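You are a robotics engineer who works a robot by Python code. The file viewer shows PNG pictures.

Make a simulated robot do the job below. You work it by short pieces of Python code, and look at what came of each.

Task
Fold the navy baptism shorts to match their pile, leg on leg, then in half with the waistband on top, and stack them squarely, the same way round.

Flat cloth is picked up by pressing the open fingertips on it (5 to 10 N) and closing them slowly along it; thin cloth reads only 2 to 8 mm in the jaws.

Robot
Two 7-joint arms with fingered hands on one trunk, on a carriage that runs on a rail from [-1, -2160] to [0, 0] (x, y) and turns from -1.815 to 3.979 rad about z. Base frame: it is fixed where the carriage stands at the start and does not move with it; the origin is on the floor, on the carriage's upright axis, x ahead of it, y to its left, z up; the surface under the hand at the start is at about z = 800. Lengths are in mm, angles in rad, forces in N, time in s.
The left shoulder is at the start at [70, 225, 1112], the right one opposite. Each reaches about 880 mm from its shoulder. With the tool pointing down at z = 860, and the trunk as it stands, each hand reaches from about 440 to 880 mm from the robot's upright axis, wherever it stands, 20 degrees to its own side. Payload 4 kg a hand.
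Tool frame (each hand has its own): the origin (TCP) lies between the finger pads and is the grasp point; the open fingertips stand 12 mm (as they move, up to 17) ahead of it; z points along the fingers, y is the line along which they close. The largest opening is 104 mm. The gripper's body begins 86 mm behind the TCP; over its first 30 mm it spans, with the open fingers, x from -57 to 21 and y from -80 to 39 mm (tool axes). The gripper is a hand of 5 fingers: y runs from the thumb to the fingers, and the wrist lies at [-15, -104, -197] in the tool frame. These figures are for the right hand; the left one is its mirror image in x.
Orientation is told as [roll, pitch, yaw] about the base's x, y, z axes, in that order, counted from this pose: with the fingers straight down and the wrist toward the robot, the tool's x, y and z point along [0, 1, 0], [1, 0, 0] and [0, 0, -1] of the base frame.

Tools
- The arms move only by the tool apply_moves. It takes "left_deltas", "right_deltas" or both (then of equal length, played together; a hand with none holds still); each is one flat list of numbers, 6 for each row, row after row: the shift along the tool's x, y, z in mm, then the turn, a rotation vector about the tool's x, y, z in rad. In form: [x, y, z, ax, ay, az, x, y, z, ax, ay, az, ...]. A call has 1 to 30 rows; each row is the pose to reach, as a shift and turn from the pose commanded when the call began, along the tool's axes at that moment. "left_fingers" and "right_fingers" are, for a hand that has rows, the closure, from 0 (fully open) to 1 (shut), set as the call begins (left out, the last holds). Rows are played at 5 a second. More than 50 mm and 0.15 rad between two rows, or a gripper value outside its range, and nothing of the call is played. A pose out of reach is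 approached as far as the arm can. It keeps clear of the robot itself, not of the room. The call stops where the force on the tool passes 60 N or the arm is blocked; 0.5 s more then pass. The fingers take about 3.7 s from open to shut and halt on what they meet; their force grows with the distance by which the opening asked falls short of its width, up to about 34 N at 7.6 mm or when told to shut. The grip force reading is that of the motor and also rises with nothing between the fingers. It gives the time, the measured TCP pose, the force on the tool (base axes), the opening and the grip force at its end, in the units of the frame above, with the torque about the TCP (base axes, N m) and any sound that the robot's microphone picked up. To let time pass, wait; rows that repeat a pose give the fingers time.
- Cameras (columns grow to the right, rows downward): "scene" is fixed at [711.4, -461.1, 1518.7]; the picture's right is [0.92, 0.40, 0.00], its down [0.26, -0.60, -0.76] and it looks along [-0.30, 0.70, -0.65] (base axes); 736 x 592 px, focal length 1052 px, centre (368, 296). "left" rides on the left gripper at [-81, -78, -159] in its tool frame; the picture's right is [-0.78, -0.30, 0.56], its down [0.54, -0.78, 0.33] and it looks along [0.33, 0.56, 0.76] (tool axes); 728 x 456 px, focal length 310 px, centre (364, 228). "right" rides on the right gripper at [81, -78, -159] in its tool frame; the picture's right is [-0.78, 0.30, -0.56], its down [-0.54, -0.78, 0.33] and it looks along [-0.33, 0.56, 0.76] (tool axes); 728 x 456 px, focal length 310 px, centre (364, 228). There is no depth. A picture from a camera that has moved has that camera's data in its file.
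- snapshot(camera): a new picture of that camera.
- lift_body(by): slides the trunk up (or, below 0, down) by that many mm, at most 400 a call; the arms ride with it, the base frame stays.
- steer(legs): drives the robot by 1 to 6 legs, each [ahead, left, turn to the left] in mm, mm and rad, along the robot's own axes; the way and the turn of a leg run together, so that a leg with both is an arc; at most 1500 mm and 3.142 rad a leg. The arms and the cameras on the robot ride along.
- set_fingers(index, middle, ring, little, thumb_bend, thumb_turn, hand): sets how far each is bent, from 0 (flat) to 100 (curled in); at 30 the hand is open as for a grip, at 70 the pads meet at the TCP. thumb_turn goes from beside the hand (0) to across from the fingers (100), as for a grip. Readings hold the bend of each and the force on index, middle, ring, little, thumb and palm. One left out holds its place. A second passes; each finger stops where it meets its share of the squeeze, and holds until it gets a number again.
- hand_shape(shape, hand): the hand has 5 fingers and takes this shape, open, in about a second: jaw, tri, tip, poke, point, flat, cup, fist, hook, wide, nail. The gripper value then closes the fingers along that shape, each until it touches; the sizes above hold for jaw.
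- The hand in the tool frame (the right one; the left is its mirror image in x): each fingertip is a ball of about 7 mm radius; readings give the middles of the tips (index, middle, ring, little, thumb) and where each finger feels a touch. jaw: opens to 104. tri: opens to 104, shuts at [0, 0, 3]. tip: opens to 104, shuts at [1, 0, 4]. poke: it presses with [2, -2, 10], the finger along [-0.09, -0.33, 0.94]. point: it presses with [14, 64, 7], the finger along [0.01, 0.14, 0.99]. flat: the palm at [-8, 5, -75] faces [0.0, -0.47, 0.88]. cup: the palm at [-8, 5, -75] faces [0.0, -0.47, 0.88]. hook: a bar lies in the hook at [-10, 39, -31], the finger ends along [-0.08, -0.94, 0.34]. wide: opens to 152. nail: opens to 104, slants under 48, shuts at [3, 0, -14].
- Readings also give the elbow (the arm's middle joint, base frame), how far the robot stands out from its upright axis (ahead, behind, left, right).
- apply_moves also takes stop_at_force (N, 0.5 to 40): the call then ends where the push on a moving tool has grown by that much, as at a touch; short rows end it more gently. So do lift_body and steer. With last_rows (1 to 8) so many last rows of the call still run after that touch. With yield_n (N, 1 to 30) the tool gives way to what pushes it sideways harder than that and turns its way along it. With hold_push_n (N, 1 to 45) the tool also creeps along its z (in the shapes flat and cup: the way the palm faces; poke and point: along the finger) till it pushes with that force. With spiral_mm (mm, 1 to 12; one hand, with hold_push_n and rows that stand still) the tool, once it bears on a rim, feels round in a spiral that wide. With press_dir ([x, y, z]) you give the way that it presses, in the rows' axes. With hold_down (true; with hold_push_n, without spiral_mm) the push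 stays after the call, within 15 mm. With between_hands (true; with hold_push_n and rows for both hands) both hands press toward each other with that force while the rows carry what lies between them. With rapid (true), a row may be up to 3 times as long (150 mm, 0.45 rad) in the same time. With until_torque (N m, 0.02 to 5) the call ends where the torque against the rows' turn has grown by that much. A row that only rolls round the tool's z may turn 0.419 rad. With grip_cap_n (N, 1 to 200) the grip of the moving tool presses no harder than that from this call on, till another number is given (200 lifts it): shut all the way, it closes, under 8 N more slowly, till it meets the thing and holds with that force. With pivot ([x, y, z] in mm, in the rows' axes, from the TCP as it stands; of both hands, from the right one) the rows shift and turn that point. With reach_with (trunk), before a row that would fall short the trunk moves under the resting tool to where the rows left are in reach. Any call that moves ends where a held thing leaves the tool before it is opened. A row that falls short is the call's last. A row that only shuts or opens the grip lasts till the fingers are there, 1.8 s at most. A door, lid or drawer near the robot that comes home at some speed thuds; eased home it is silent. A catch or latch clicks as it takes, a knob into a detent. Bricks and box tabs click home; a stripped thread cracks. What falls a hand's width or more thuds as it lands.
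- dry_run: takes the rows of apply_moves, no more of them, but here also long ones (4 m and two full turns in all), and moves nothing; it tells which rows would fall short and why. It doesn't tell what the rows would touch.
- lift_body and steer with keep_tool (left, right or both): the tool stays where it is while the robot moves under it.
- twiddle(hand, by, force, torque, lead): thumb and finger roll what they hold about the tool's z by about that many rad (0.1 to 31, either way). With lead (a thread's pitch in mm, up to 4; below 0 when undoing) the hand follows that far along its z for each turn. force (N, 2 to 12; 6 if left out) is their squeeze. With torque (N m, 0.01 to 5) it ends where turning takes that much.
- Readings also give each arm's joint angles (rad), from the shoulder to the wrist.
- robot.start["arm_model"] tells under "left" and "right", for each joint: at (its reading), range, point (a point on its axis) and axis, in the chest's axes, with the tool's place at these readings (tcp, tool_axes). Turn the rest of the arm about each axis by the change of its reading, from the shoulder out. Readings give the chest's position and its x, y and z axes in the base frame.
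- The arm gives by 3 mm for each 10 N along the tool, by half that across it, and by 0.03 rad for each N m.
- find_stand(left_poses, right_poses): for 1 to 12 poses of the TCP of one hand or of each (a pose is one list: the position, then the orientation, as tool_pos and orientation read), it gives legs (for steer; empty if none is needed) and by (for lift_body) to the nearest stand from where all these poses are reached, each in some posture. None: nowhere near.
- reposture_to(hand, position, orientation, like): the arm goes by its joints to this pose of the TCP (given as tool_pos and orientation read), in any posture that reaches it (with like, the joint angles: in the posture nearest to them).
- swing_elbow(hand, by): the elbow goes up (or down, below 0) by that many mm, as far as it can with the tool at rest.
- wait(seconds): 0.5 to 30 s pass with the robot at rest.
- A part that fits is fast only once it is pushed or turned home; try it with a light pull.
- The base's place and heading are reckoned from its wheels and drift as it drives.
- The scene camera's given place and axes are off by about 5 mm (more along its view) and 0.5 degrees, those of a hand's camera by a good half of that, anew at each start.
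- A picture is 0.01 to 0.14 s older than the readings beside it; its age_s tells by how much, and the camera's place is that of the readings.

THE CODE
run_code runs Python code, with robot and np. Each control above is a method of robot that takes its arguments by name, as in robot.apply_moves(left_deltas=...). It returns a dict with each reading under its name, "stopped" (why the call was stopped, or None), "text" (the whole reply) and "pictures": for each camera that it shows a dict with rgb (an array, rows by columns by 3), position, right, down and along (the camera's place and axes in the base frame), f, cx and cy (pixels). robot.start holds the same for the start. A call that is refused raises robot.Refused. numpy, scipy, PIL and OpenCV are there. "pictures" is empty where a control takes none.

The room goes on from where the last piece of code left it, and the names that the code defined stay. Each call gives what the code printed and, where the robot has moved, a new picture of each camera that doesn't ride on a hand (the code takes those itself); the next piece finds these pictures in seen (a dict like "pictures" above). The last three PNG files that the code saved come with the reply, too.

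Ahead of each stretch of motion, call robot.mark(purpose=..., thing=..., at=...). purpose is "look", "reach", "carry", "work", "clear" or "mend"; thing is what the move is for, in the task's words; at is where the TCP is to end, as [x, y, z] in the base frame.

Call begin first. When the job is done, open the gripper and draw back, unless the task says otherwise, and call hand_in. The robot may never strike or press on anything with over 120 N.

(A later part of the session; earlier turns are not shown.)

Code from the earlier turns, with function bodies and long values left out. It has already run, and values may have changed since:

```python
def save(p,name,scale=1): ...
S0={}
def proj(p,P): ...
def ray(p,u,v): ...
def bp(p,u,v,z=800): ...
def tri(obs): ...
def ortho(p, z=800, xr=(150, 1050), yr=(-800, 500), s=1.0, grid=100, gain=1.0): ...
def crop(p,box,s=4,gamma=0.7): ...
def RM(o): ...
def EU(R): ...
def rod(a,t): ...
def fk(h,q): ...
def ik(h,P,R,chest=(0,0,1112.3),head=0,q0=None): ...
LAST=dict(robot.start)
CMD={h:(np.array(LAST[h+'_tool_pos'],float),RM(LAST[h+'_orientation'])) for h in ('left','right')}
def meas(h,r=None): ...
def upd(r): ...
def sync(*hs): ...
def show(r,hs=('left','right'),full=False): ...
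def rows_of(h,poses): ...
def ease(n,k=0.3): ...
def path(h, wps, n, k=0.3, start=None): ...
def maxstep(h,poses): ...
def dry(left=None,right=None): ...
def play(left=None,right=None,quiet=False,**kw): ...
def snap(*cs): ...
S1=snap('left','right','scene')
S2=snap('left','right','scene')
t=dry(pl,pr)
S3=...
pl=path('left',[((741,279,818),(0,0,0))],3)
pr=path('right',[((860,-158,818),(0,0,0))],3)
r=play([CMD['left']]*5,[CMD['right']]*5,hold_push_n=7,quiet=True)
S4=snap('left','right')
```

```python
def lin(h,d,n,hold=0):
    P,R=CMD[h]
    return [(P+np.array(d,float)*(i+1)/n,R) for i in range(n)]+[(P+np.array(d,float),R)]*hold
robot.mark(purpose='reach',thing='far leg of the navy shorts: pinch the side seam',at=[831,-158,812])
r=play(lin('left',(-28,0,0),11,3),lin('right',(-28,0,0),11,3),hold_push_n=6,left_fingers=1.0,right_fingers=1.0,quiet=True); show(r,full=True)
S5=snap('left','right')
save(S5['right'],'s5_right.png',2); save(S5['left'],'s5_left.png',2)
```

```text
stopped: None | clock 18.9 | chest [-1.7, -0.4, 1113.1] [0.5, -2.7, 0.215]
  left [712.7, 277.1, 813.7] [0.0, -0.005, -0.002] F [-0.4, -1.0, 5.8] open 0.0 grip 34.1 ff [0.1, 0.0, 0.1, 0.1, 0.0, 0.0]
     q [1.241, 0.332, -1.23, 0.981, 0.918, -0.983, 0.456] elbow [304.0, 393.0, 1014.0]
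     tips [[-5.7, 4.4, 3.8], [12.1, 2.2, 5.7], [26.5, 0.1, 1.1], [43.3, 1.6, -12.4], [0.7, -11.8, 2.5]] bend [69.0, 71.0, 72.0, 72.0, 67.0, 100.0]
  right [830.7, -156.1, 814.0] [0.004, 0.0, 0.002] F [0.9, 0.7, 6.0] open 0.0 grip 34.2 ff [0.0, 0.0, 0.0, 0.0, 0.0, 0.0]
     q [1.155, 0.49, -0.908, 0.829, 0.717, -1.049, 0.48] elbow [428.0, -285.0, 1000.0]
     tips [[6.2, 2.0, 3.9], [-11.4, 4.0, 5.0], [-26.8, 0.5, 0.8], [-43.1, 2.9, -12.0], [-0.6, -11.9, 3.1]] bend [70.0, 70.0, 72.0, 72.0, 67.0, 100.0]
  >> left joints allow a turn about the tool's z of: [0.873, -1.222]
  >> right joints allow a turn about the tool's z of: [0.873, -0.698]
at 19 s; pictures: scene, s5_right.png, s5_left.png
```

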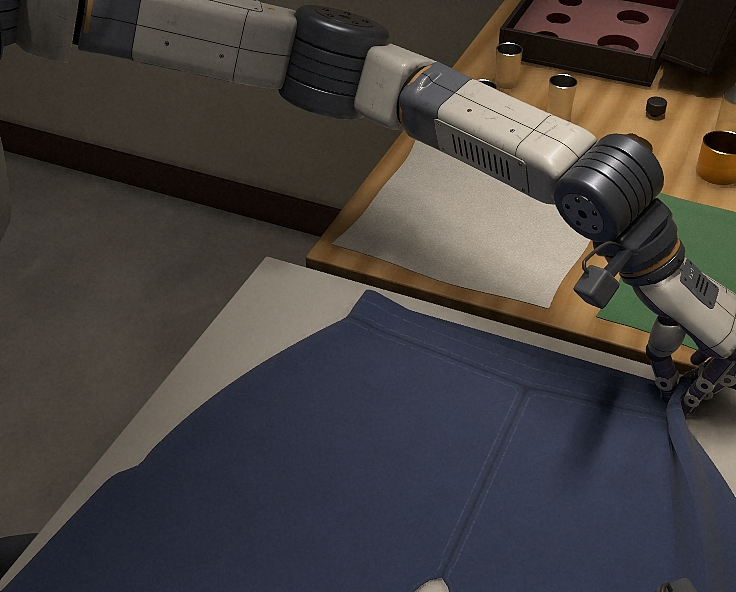

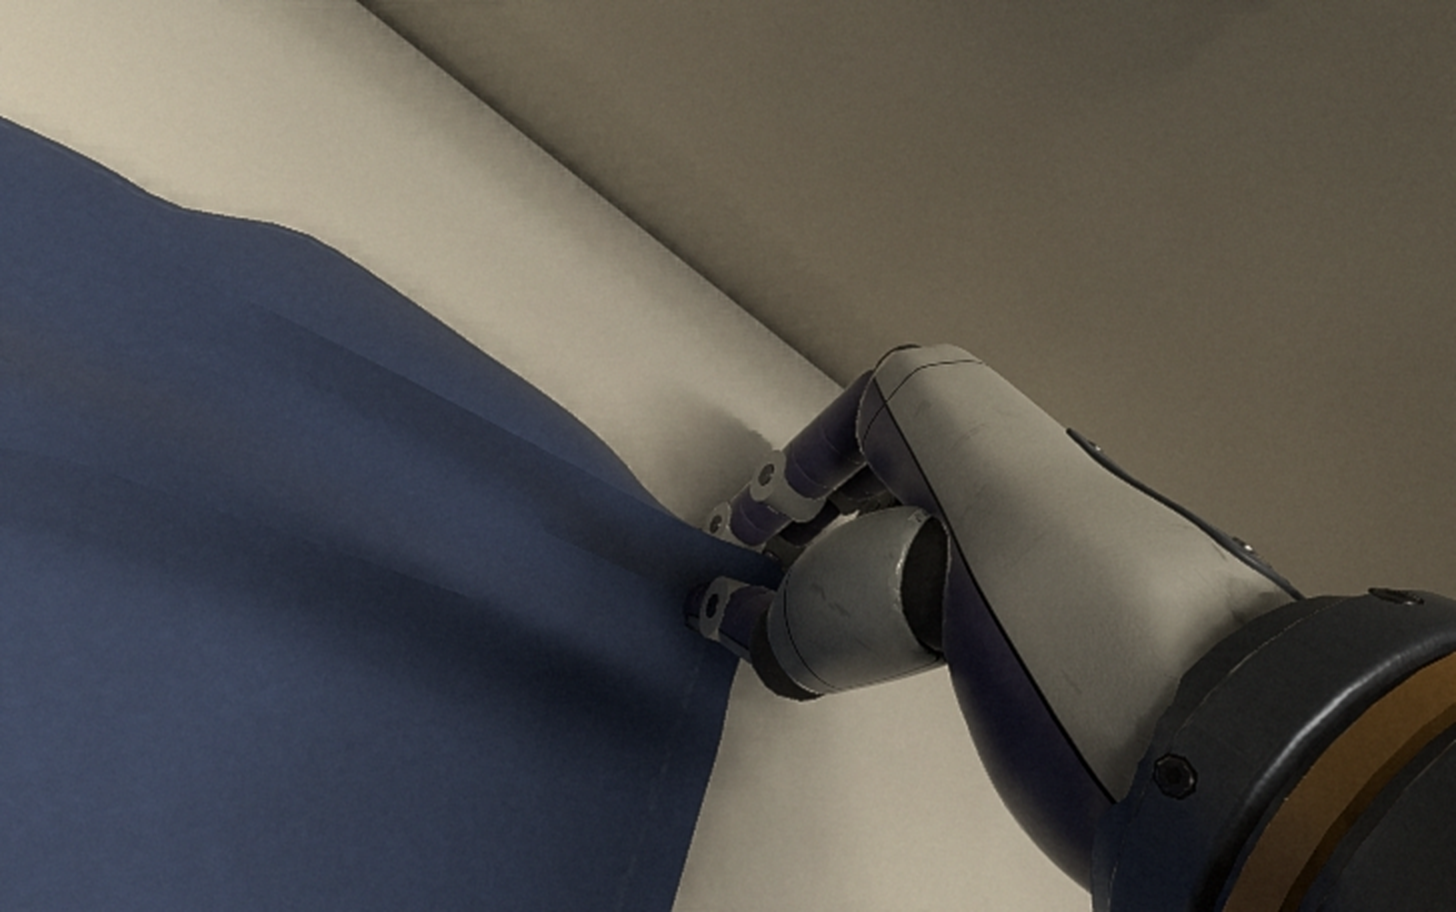

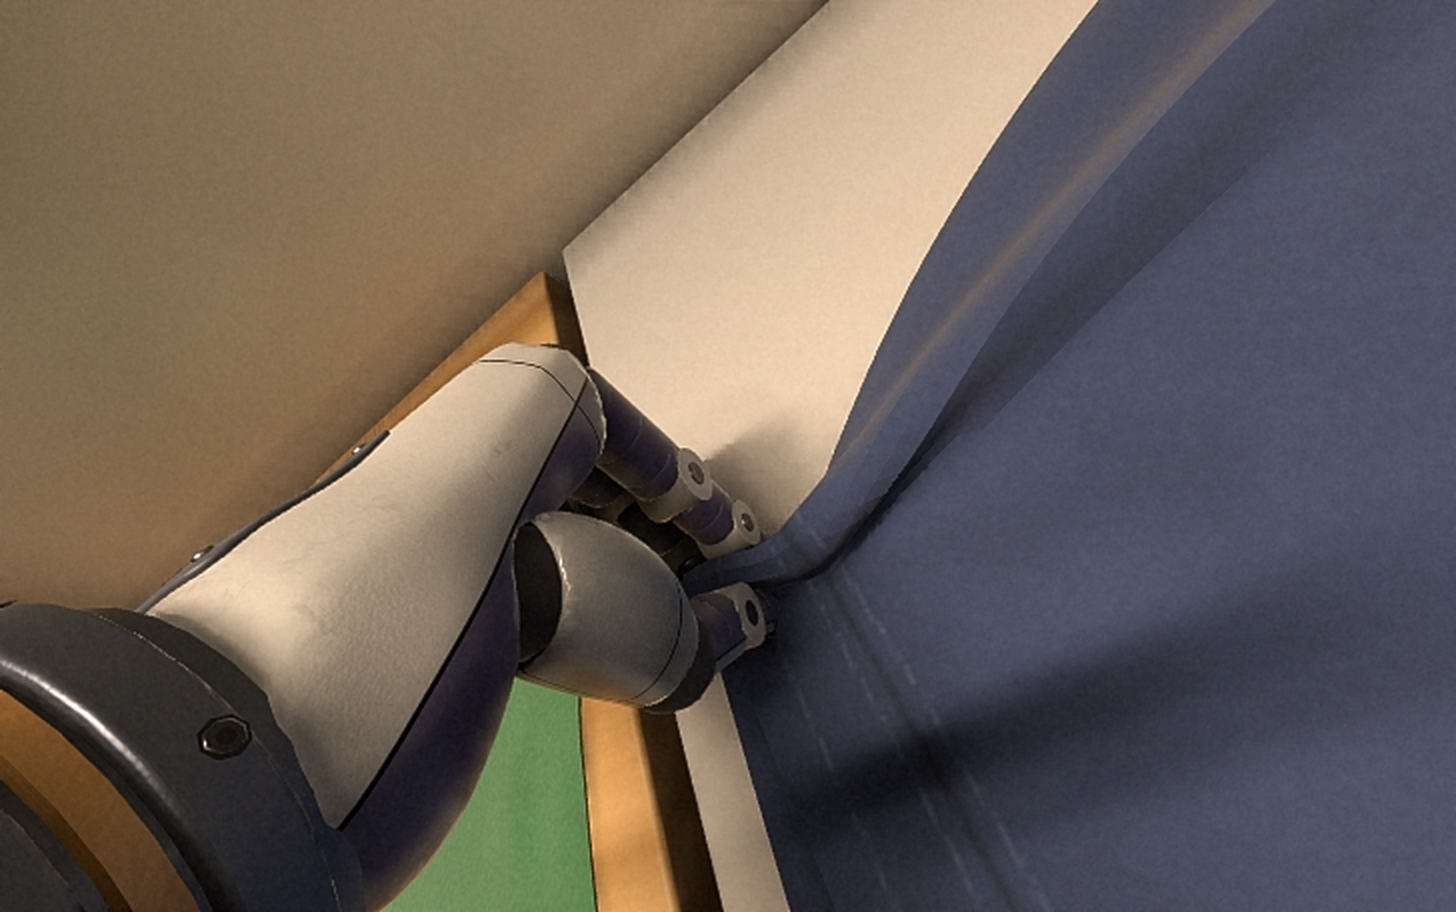

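```python
XC=574.0
PL0=CMD['left'][0].copy(); PR0=CMD['right'][0].copy(); D0=np.linalg.norm(PL0-PR0)
def arc1(th):
    k=1-0.07*abs(np.sin(2*th))
    l=np.array([XC+(PL0[0]-XC)*np.cos(th)*k, PL0[1], 814+118*np.sin(th)*k])
    r_=np.array([XC+(PR0[0]-XC)*np.cos(th)*k, PR0[1], 814+230*np.sin(th)*k])
    dy=np.sqrt((D0+1.5*np.sin(th))**2-(l[0]-r_[0])**2-(l[2]-r_[2])**2)
    r_[1]=l[1]-dy
    return l,r_
ths=ease(16)*np.radians(93)
RN=RM((0,0,0))
pl=[(arc1(t)[0],RN) for t in ths]; pr=[(arc1(t)[1],RN) for t in ths]
print(np.round(pl[-1][0]),np.round(pr[-1][0]),maxstep('right',pr))
t=dry(pl,pr); print(t)
if t.startswith('every row'):
    robot.mark(purpose='work',thing='navy shorts: fold leg on leg',at=[float(x) for x in pr[-1][0]])
    r=play(pl,pr,quiet=True); show(r,full=True)
    S6=snap('left','right')
    save(S6['right'],'s6_right.png',2); save(S6['left'],'s6_left.png',2)
```

```text
[567. 277. 931.] [ 561. -159. 1042.] (np.float64(31.56390203371337), 0.004472135358714547)
every row is in reach
left fingertips at the last pose, as now bent (base frame): [[572.0, 271.0, 923.0], [570.0, 290.0, 922.0], [568.0, 305.0, 926.0], [570.0, 321.0, 939.0], [556.0, 279.0, 924.0]]
right fingertips at the last pose, as now bent (base frame): [[564.0, -154.0, 1034.0], [565.0, -171.0, 1032.0], [562.0, -187.0, 1037.0], [564.0, -203.0, 1050.0], [550.0, -160.0, 1035.0]]
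stopped: None | clock 22.8 | chest [-0.0, -0.1, 1112.3] [0.5, -2.7, 0.215]
  left [567.8, 278.1, 927.0] [-0.005, 0.002, 0.0] F [-0.2, -1.6, -0.4] open 0.0 grip 34.2 ff [0.0, 0.1, 0.0, 0.0, 0.1, 0.1]
     q [1.286, 0.717, -1.154, 1.775, 0.962, -1.358, 0.761] elbow [228.0, 496.0, 1045.0]
     tips [[-6.8, 3.1, 4.1], [12.5, 2.3, 5.3], [27.0, -0.4, 0.1], [43.3, 1.6, -12.4], [0.7, -11.8, 2.5]] bend [69.0, 71.0, 72.0, 72.0, 67.0, 100.0]
  right [561.7, -160.4, 1037.6] [-0.003, 0.005, 0.0] F [0.1, 1.1, -0.9] open 0.0 grip 34.2 ff [0.0, 0.0, 0.0, 0.1, 0.1, 0.0]
     q [1.311, 1.007, -0.834, 2.1, 1.079, -1.829, 1.047] elbow [364.0, -436.0, 1075.0]
     tips [[7.3, 1.8, 4.5], [-12.2, 2.9, 6.6], [-26.8, 0.5, 0.8], [-43.1, 2.9, -12.0], [-1.5, -11.9, 2.6]] bend [70.0, 70.0, 72.0, 72.0, 67.0, 100.0]
  >> left joints allow a turn about the tool's z of: [2.443, -2.793]
  >> right joints allow a turn about the tool's z of: [2.269, -3.665]
at 23 s; pictures: scene, s6_right.png, s6_left.png
```

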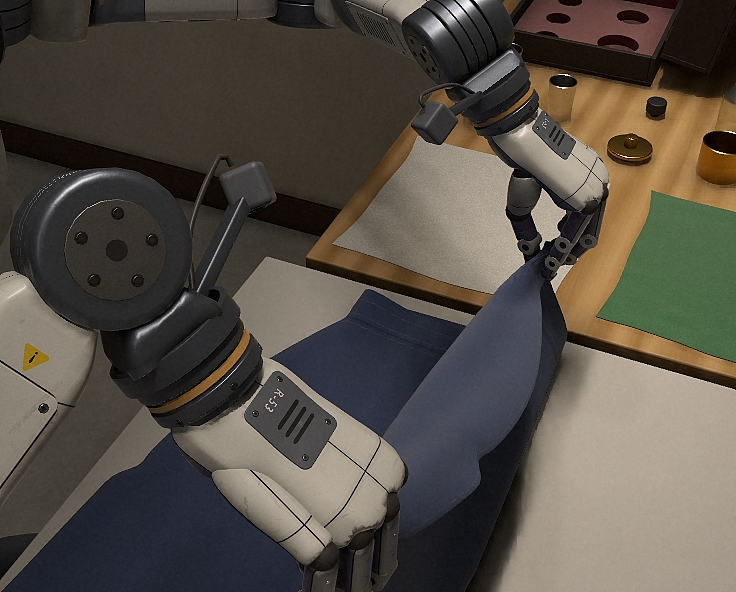

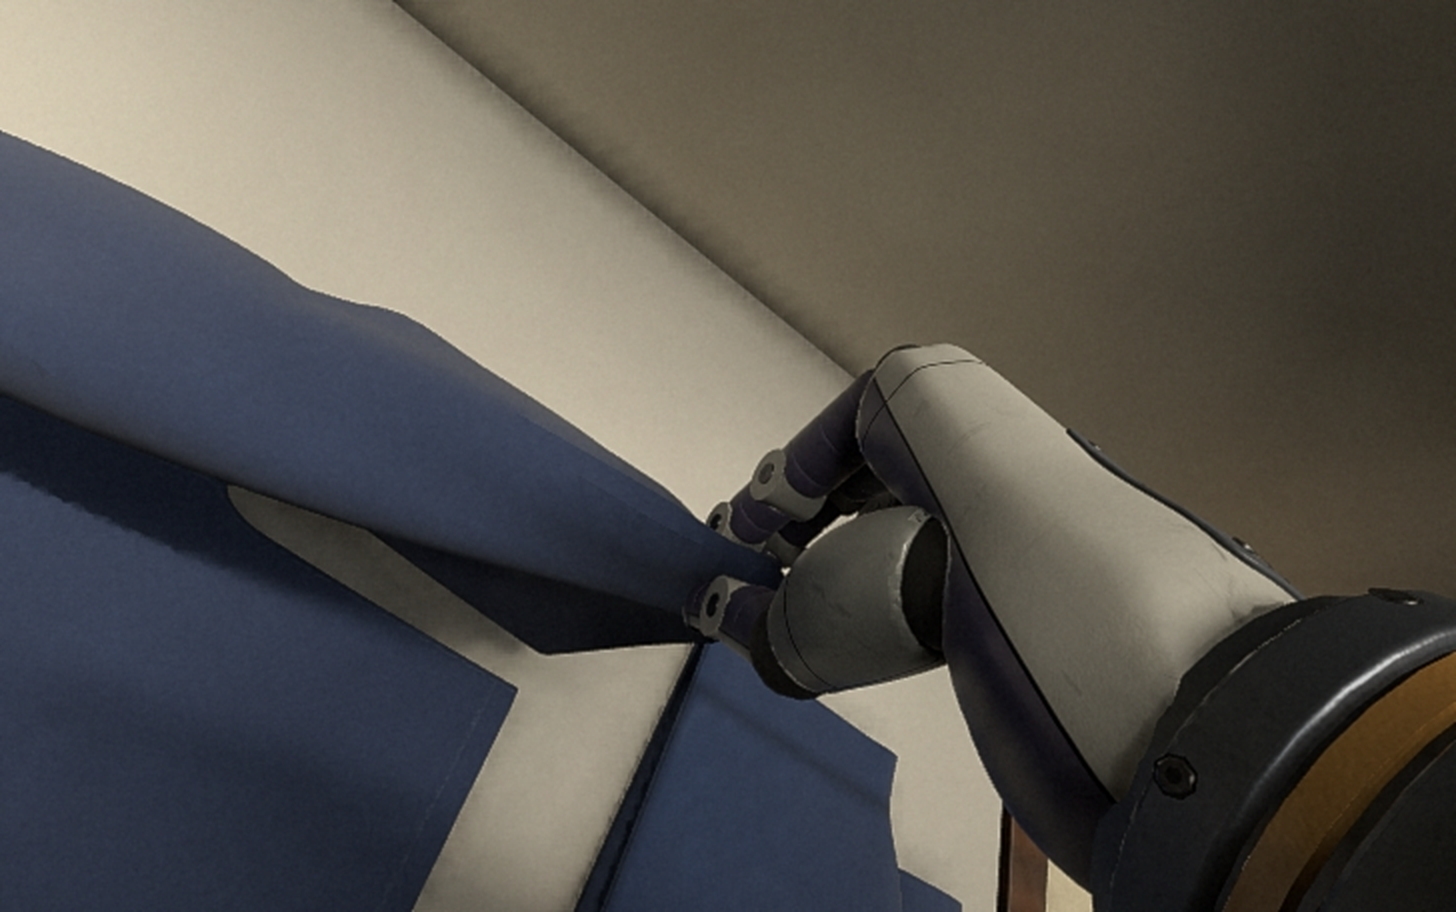

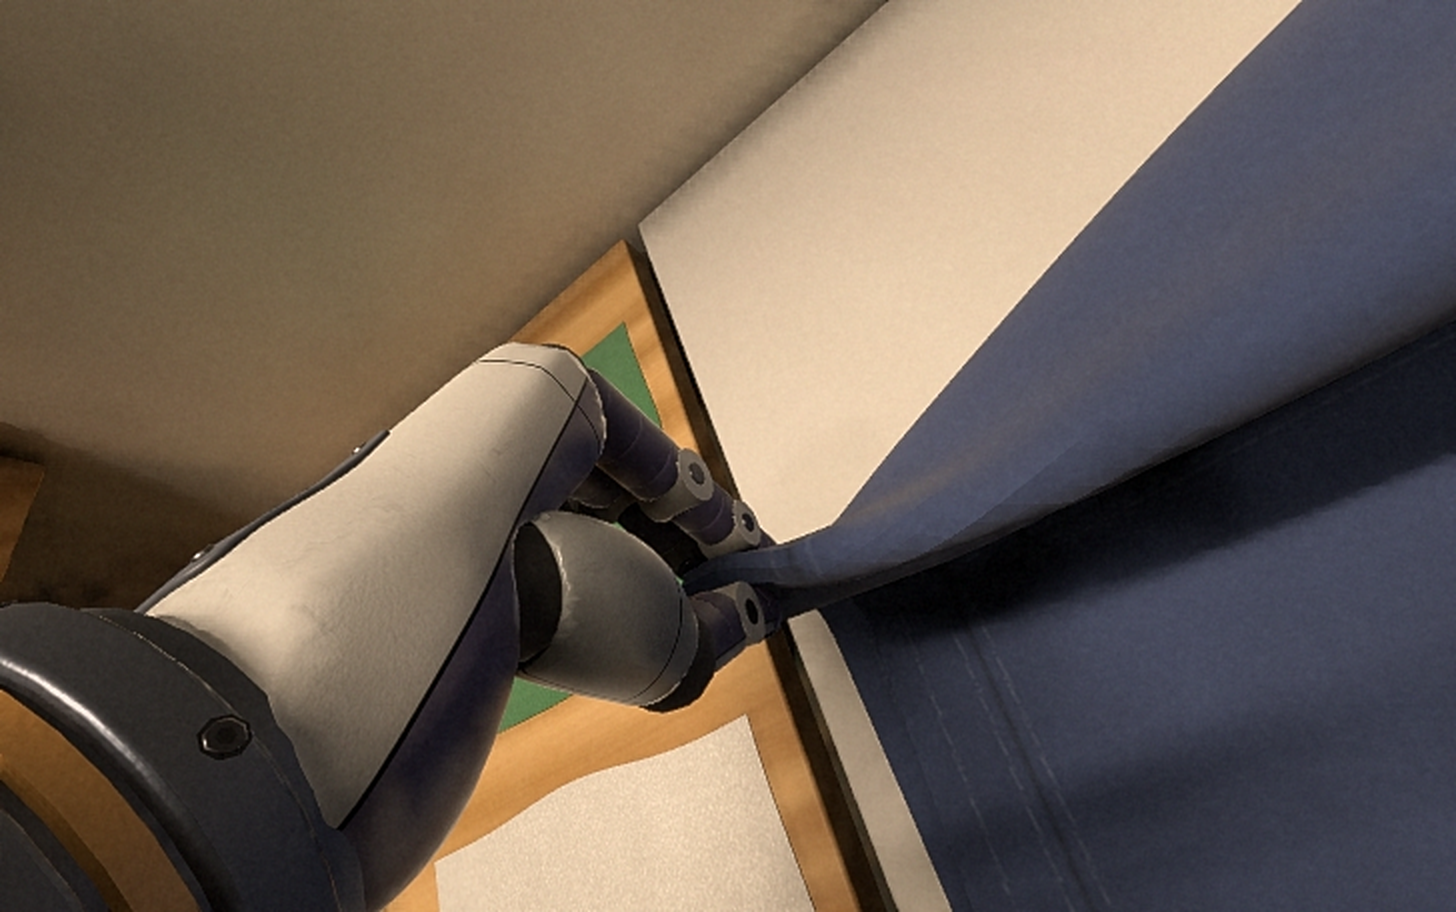

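```python
qR=np.array(LAST['right_joint angles']); qL=np.array(LAST['left_joint angles'])
print(bp(S6['right'],548/2,654/2,810), bp(S6['right'],518/2,688/2,803))
for hd in [0.218,0.0]:
  for z in [1300,1360,1420]:
    for h,P,o in [('right',(561,-160,1040),(0,0,0)),('right',(430,-158,980),(0,-0.5,0)),('right',(326,-157,822),(0,-0.6,0)),('right',(326,-157,822),(0,-0.6,0.35)),('right',(255,-157,825),(0,-0.1,0)),('left',(444,277,822),(0,-0.65,0)),('left',(370,277,825),(0,-0.2,0))]:
        q,e,el=ik(h,P,RM(o),(0,0,z),hd,qL if h=='left' else qR); print(hd,z,h,P,o,'err %.1f'%e,np.round(q,2),np.round(el))
for o in [(0,-0.3,0),(0,-0.5,0),(0,-0.65,0),(0,-0.65,0.4)]:
    print(o,robot.find_stand(right_poses=[[326,-157,822,*o]],left_poses=[[444,277,822,0,-0.65,0]])['text'])
```

```text
[ 564.3784424  -184.35472313  810.        ] [ 541.44912013 -178.81579555  803.        ]
0.218 1300 right (561, -160, 1040) (0, 0, 0) err 0.0 [ 0.92  1.1  -1.03  2.16  0.72 -1.43  1.19] [ 318. -463. 1206.]
0.218 1300 right (430, -158, 980) (0, -0.5, 0) err 16.6 [ 0.72  1.13 -1.75  2.47 -0.58 -1.63  1.85] [ 284. -474. 1176.]
0.218 1300 right (326, -157, 822) (0, -0.6, 0) err 0.0 [ 0.4   0.86 -1.99  2.05 -0.99 -1.82  2.15] [ 252. -425. 1079.]
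0.218 1300 right (326, -157, 822) (0, -0.6, 0.35) err 0.0 [ 0.4   1.05 -1.99  2.05 -1.24 -1.43  2.17] [ 243. -469. 1126.]
0.218 1300 right (255, -157, 825) (0, -0.1, 0) err 0.0 [ 0.26  1.   -1.78  2.35 -0.62 -1.6   1.96] [ 223. -464. 1106.]
0.218 1300 left (444, 277, 822) (0, -0.65, 0) err 0.0 [ 0.56  0.87 -1.6   1.78 -0.99 -0.93  2.08] [  87.  503. 1101.]
0.218 1300 left (370, 277, 825) (0, -0.2, 0) err 0.0 [ 0.42  1.   -1.33  2.07 -0.24 -0.88  1.42] [  43.  523. 1121.]
0.218 1360 right (561, -160, 1040) (0, 0, 0) err 0.0 [ 0.82  1.08 -1.09  2.1   0.58 -1.32  1.24] [ 311. -460. 1247.]
0.218 1360 right (430, -158, 980) (0, -0.5, 0) err 0.0 [ 0.49  1.1  -1.59  2.36 -0.65 -1.53  1.86] [ 259. -475. 1209.]
0.218 1360 right (326, -157, 822) (0, -0.6, 0) err 0.0 [ 0.31  0.78 -1.92  1.83 -1.   -1.73  2.25] [ 235. -409. 1114.]
0.218 1360 right (326, -157, 822) (0, -0.6, 0.35) err 0.0 [ 0.34  0.93 -1.95  1.82 -1.25 -1.41  2.28] [ 237. -446. 1152.]
0.218 1360 right (255, -157, 825) (0, -0.1, 0) err 0.0 [ 0.24  0.93 -1.79  2.14 -0.63 -1.5   2.05] [ 221. -448. 1146.]
0.218 1360 left (444, 277, 822) (0, -0.65, 0) err 0.0 [ 0.51  0.76 -1.63  1.55 -1.12 -0.93  2.24] [  96.  477. 1133.]
0.218 1360 left (370, 277, 825) (0, -0.2, 0) err 0.0 [ 0.32  0.91 -1.29  1.88 -0.37 -0.77  1.47] [  38.  501. 1149.]
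0.218 1420 right (561, -160, 1040) (0, 0, 0) err 0.0 [ 0.72  1.04 -1.14  2.01  0.45 -1.21  1.28] [ 306. -454. 1285.]
0.218 1420 right (430, -158, 980) (0, -0.5, 0) err 0.0 [ 0.47  1.02 -1.67  2.17 -0.72 -1.48  1.98] [ 262. -459. 1246.]
0.218 1420 right (326, -157, 822) (0, -0.6, 0) err 0.0 [ 0.33  0.65 -2.    1.57 -0.91 -1.71  2.41] [ 240. -372. 1150.]
0.218 1420 right (326, -157, 822) (0, -0.6, 0.35) err 0.0 [ 0.41  0.76 -2.12  1.57 -1.16 -1.48  2.44] [ 256. -401. 1179.]
0.218 1420 right (255, -157, 825) (0, -0.1, 0) err 0.0 [ 0.23  0.84 -1.8   1.92 -0.64 -1.41  2.15] [ 219. -428. 1184.]
0.218 1420 left (444, 277, 822) (0, -0.65, 0) err 0.1 [ 0.38  0.63 -1.49  1.28 -1.33 -0.85  2.4 ] [  85.  438. 1155.]
0.218 1420 left (370, 277, 825) (0, -0.2, 0) err 0.0 [ 0.23  0.79 -1.22  1.66 -0.51 -0.65  1.53] [  32.  472. 1176.]
0.0 1300 right (561, -160, 1040) (0, 0, 0) err 0.0 [ 1.03  0.76 -1.11  1.98  0.68 -1.47  1.06] [ 297. -446. 1175.]
0.0 1300 right (430, -158, 980) (0, -0.5, 0) err 0.0 [ 0.63  0.95 -1.47  2.43 -0.44 -1.46  1.55] [ 198. -489. 1127.]
0.0 1300 right (326, -157, 822) (0, -0.6, 0) err 0.0 [ 0.47  0.79 -1.95  2.03 -1.   -1.6   2.02] [ 177. -454. 1071.]
0.0 1300 right (326, -157, 822) (0, -0.6, 0.35) err 0.0 [ 0.55  0.97 -2.    2.03 -1.19 -1.21  2.08] [ 172. -494. 1118.]
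0.0 1300 right (255, -157, 825) (0, -0.1, 0) err 0.0 [ 0.34  0.92 -1.72  2.32 -0.52 -1.47  1.73] [ 142. -483. 1089.]
0.0 1300 left (444, 277, 822) (0, -0.65, 0) err 0.0 [ 0.59  1.04 -1.79  1.86 -0.99 -1.19  2.25] [ 172.  509. 1142.]
0.0 1300 left (370, 277, 825) (0, -0.2, 0) err 0.0 [ 0.43  1.22 -1.52  2.16 -0.44 -0.97  1.81] [ 128.  538. 1178.]
0.0 1360 right (561, -160, 1040) (0, 0, 0) err 0.0 [ 0.93  0.75 -1.16  1.93  0.56 -1.36  1.09] [ 284. -444. 1211.]
0.0 1360 right (430, -158, 980) (0, -0.5, 0) err 0.0 [ 0.57  0.91 -1.55  2.27 -0.56 -1.38  1.67] [ 192. -482. 1172.]
0.0 1360 right (326, -157, 822) (0, -0.6, 0) err 0.1 [ 0.38  0.71 -1.9   1.8  -1.03 -1.53  2.13] [ 165. -433. 1108.]
0.0 1360 right (326, -157, 822) (0, -0.6, 0.35) err 0.0 [ 0.36  0.88 -1.82  1.8  -1.29 -1.12  2.18] [ 147. -475. 1142.]
0.0 1360 right (255, -157, 825) (0, -0.1, 0) err 0.0 [ 0.31  0.85 -1.73  2.12 -0.57 -1.36  1.83] [ 140. -468. 1132.]
0.0 1360 left (444, 277, 822) (0, -0.65, 0) err 0.0 [ 0.52  0.92 -1.78  1.64 -1.05 -1.18  2.37] [ 176.  483. 1165.]
0.0 1360 left (370, 277, 825) (0, -0.2, 0) err 0.0 [ 0.35  1.11 -1.5   1.96 -0.55 -0.92  1.89] [ 130.  520. 1201.]
0.0 1420 right (561, -160, 1040) (0, 0, 0) err 0.0 [ 0.84  0.73 -1.2   1.85  0.46 -1.25  1.11] [ 273. -438. 1249.]
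0.0 1420 right (430, -158, 980) (0, -0.5, 0) err 0.0 [ 0.54  0.86 -1.61  2.09 -0.66 -1.32  1.8 ] [ 191. -469. 1215.]
0.0 1420 right (326, -157, 822) (0, -0.6, 0) err 0.0 [ 0.32  0.61 -1.88  1.55 -1.05 -1.47  2.26] [ 156. -405. 1144.]
0.0 1420 right (326, -157, 822) (0, -0.6, 0.35) err 0.0 [ 0.31  0.76 -1.8   1.55 -1.36 -1.11  2.33] [ 145. -445. 1171.]
0.0 1420 right (255, -157, 825) (0, -0.1, 0) err 0.0 [ 0.2   0.78 -1.63  1.9  -0.64 -1.22  1.87] [ 119. -450. 1169.]
0.0 1420 left (444, 277, 822) (0, -0.65, 0) err 0.0 [ 0.59  0.74 -2.01  1.37 -1.   -1.26  2.57] [ 210.  442. 1198.]
0.0 1420 left (370, 277, 825) (0, -0.2, 0) err 0.0 [ 0.32  0.98 -1.51  1.74 -0.66 -0.86  2.  ] [ 135.  497. 1226.]
(0, -0.3, 0) legs: [[-3.5, -15.8, 0.0]]
by: 100.0
(0, -0.5, 0) legs: []
by: 100.0
(0, -0.65, 0) legs: []
by: 100.0
(0, -0.65, 0.4) legs: []
by: 100.0
at 24 s; pictures: scene
```

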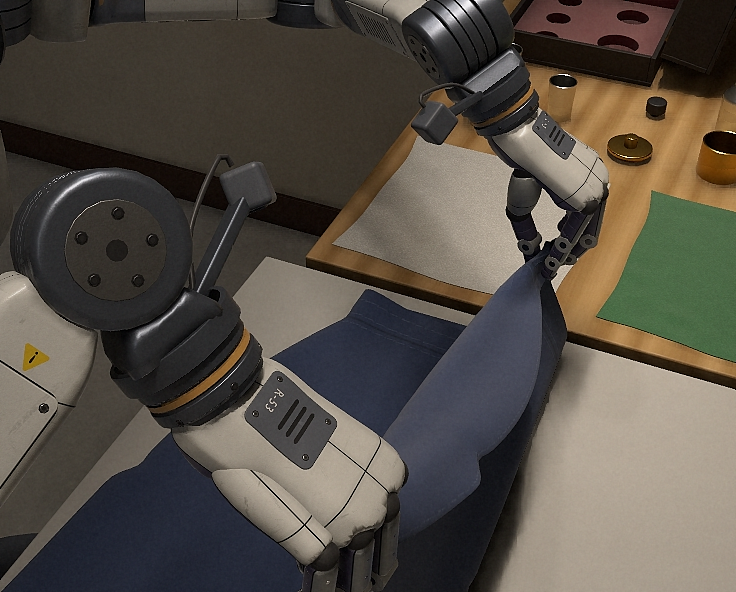

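```python
robot.mark(purpose='work',thing='navy shorts: fold leg on leg',at=[326,-157,822])
r=upd(robot.lift_body(by=250,keep_tool='both')); show(r); sync()
def arc1b(th):
    s=(th-np.radians(93))/np.radians(87)
    k=1-0.06*abs(np.sin(2*th))
    l=np.array([XC+130*np.cos(th)*k, 277.0, 814+116*np.sin(th)*k+10*s**2])
    r_=np.array([XC+248*np.cos(th)*k, -157, 814+226*np.sin(th)*k+10*s**2])
    dy=np.sqrt((D0+1.0*np.sin(th))**2-(l[0]-r_[0])**2-(l[2]-r_[2])**2)
    r_[1]=l[1]-dy
    pit=-0.68*min(1,s/0.6)
    return l,r_,RM((0,pit,0))
ths=np.radians(93)+ease(16)*np.radians(77)
pl=[(arc1b(t)[0],arc1b(t)[2]) for t in ths]; pr=[(arc1b(t)[1],arc1b(t)[2]) for t in ths]
print(np.round([p[0] for p in pl]),np.round([p[0] for p in pr]),maxstep('right',pr))
print(dry(pl,pr))
```

```text
stopped: None | clock 27.8 | chest [0.0, -0.1, 1361.6] [0.5, -2.7, 0.215]
  left [567.6, 278.1, 925.9] [-0.003, 0.003, -0.002] F [-0.1, -2.1, -0.4] open 0.0 grip 34.4 ff [0.1, 0.0, 0.0, 0.0, 0.1, 0.0]
     q [0.918, 0.639, -1.328, 1.513, 0.592, -0.897, 0.846] elbow [203.0, 467.0, 1193.0]
  right [561.5, -160.2, 1036.5] [-0.002, 0.005, 0.0] F [0.1, 1.5, -1.1] open 0.0 grip 33.6 ff [0.1, 0.0, 0.1, 0.1, 0.0, 0.0]
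     q [0.799, 1.073, -1.079, 2.094, 0.572, -1.319, 1.23] elbow [311.0, -459.0, 1245.0]
[[564. 277. 929.]
 [557. 277. 927.]
 [549. 277. 925.]
 [537. 277. 922.]
 [525. 277. 917.]
 [514. 277. 911.]
 [503. 277. 905.]
 [493. 277. 898.]
 [484. 277. 890.]
 [475. 277. 882.]
 [467. 277. 873.]
 [460. 277. 864.]
 [455. 277. 856.]
 [452. 277. 849.]
 [450. 277. 844.]
 [449. 277. 842.]] [[ 554. -160. 1037.]
 [ 542. -160. 1035.]
 [ 526. -160. 1030.]
 [ 504. -160. 1023.]
 [ 481. -160. 1013.]
 [ 459. -160. 1002.]
 [ 439. -160.  989.]
 [ 419. -160.  975.]
 [ 402. -160.  960.]
 [ 385. -159.  943.]
 [ 370. -159.  926.]
 [ 357. -158.  907.]
 [ 347. -158.  889.]
 [ 341. -157.  876.]
 [ 337. -157.  866.]
 [ 335. -157.  860.]] (np.float64(25.148818845878168), 0.08004030754066552)
every row is in reach
left fingertips at the last pose, as now bent (base frame): [[453.0, 270.0, 842.0], [454.0, 289.0, 841.0], [448.0, 304.0, 843.0], [442.0, 320.0, 853.0], [441.0, 278.0, 833.0]]
right fingertips at the last pose, as now bent (base frame): [[340.0, -150.0, 859.0], [342.0, -169.0, 858.0], [336.0, -184.0, 860.0], [329.0, -200.0, 872.0], [328.0, -158.0, 851.0]]
at 28 s; pictures: scene
```

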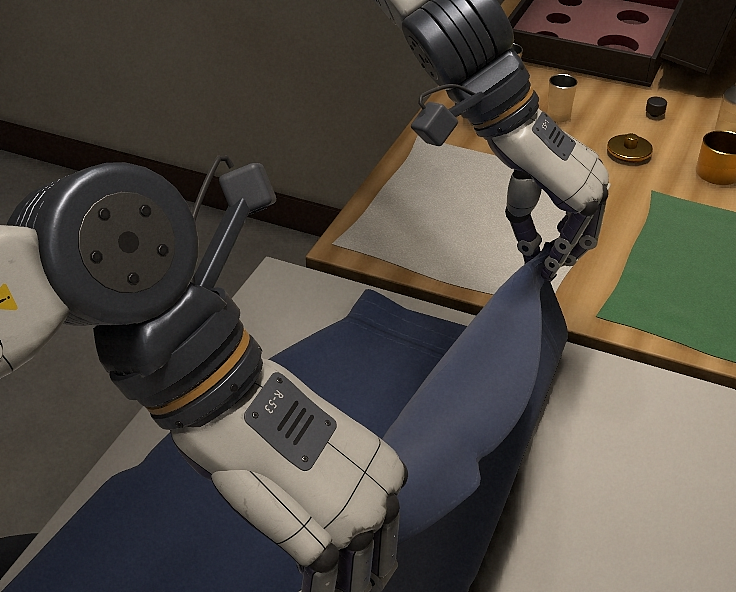

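```python
r=play(pl,pr,quiet=True); show(r)
S7=snap('left','right','scene')
save(S7['right'],'s7_right.png',2); save(S7['left'],'s7_left.png',2)
ortho(S7['scene'],z=805,xr=(200,800),yr=(-200,400),s=2,grid=50,gain=1.6).save('c2.png')
```

```text
stopped: None | clock 32.8 | chest [0.1, -0.1, 1362.4] [0.5, -2.7, 0.215]
  left [448.7, 276.4, 842.5] [0.002, -0.674, 0.0] F [-0.1, -1.4, -0.4] open 0.0 grip 34.0 ff [0.0, 0.0, 0.0, 0.1, 0.0, 0.0]
     q [0.093, 0.691, -0.977, 1.599, -1.309, -0.611, 2.035] elbow [11.0, 442.0, 1092.0]
  right [335.2, -157.5, 860.6] [-0.005, -0.677, 0.007] F [-0.2, 0.9, -0.7] open 0.0 grip 33.9 ff [0.0, 0.0, 0.0, 0.0, 0.0, 0.0]
     q [0.028, 0.846, -1.545, 1.908, -1.218, -1.597, 2.101] elbow [176.0, -439.0, 1122.0]
  >> left joints allow a turn about the tool's z of: [2.094, -2.443]
  >> right joints allow a turn about the tool's z of: [2.618, -4.887]
at 33 s; pictures: scene, s7_right.png, s7_left.png, c2.png
```

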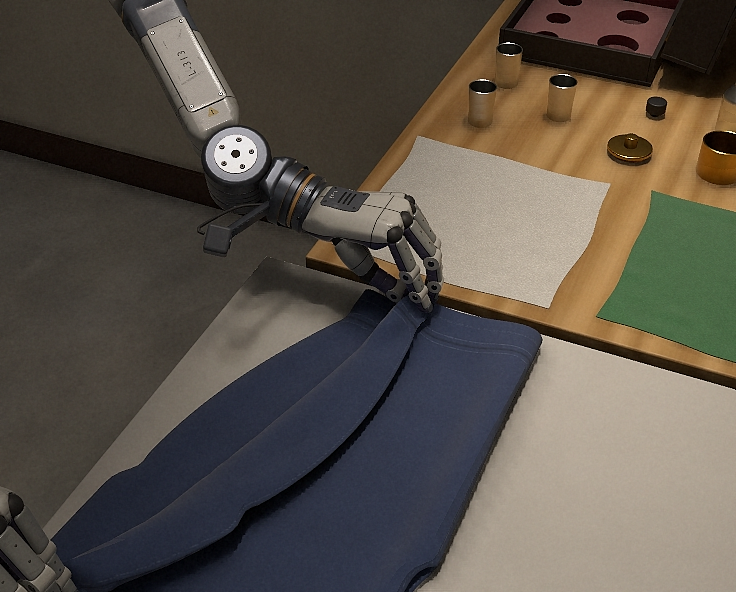

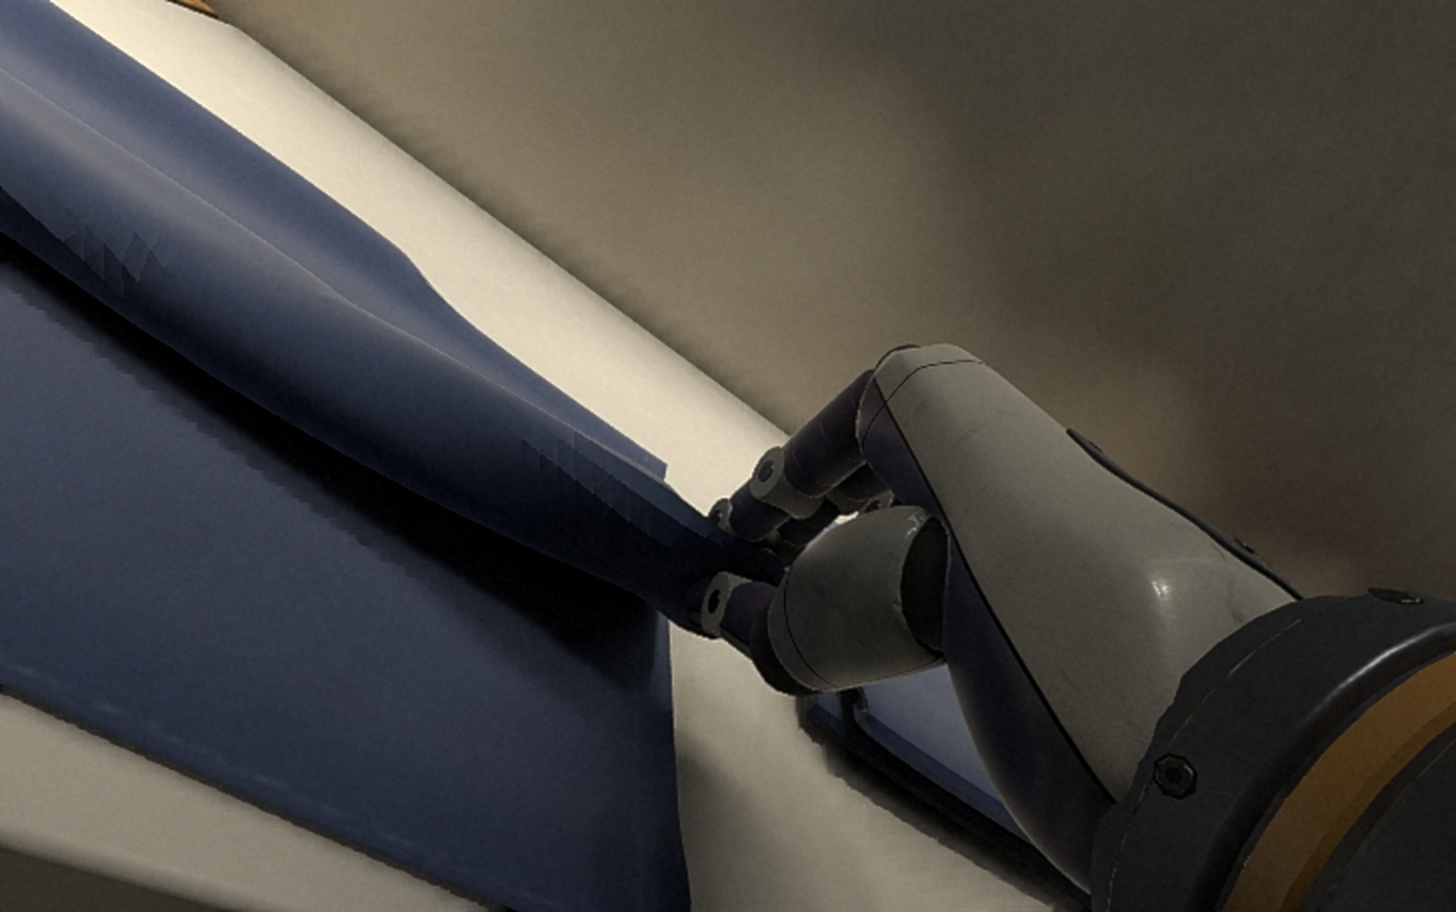

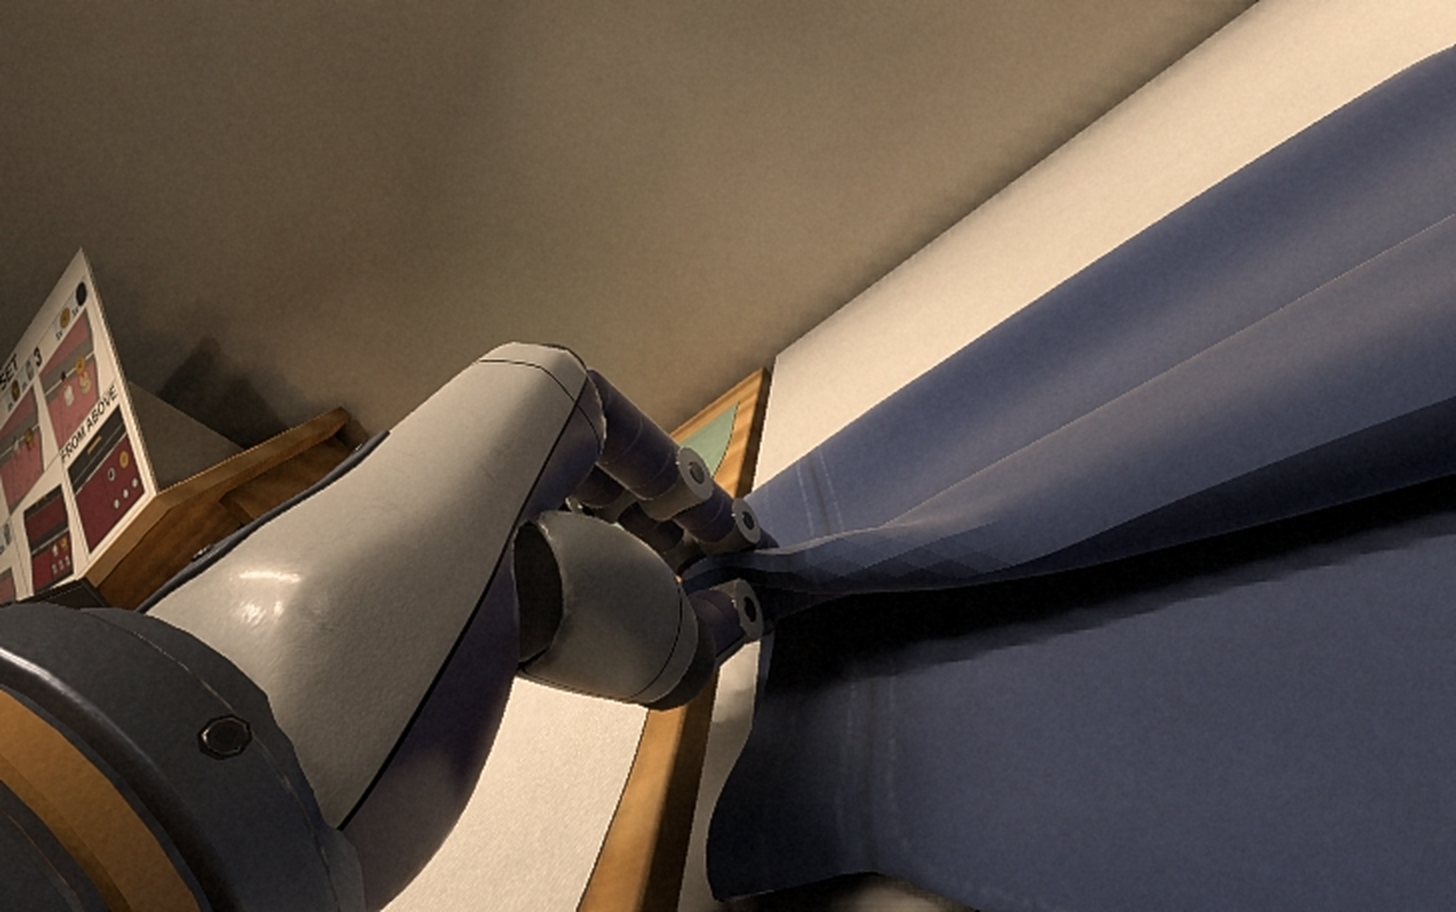

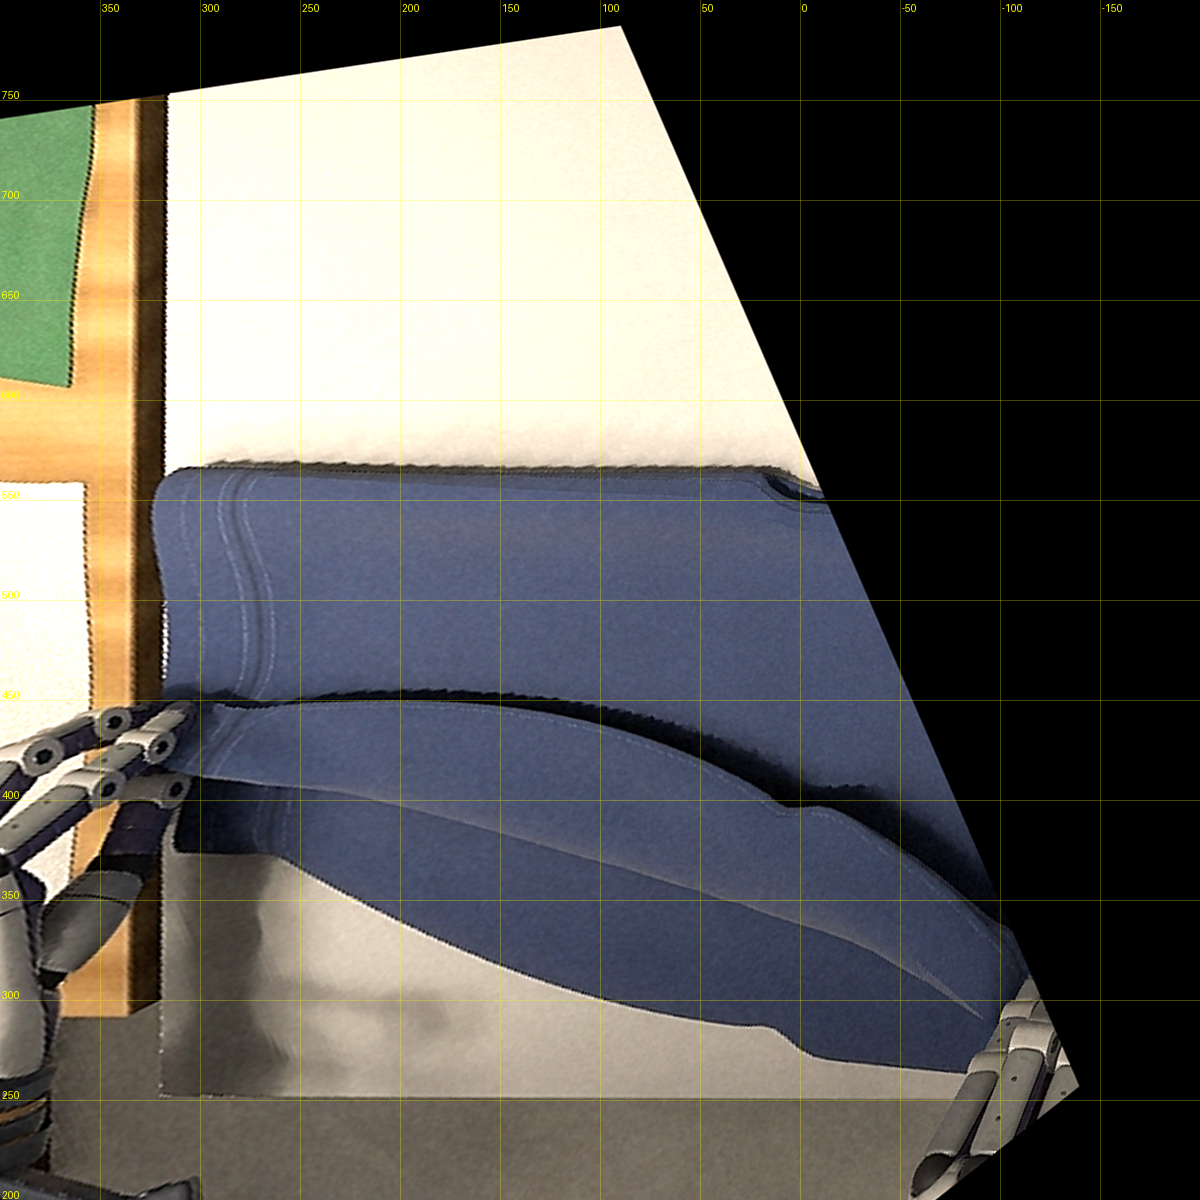

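```python
for z in (803,807,812,820): print(z,bp(S7['right'],666/2,464/2,z),bp(S7['right'],666/2,478/2,z))
crop(S7['right'],(200,150,440,330),6,0.55).save('c1.png')
crop(S7['scene'],(330,270,570,420),6,0.55).save('c2.png')
crop(S7['scene'],(0,440,480,592),3,0.55).save('c3.png')
```

```text
803 [ 559.03446823 -185.60941851  803.        ] [ 535.98037128 -184.96198507  803.        ]
807 [ 547.39816173 -182.32352798  807.        ] [ 525.03898857 -181.69561024  807.        ]
812 [ 532.8527786  -178.21616481  812.        ] [ 511.36226019 -177.6126417   812.        ]
820 [ 509.58016559 -171.64438374  820.        ] [ 489.47949478 -171.07989203  820.        ]
at 33 s; pictures: c1.png, c2.png, c3.png
```

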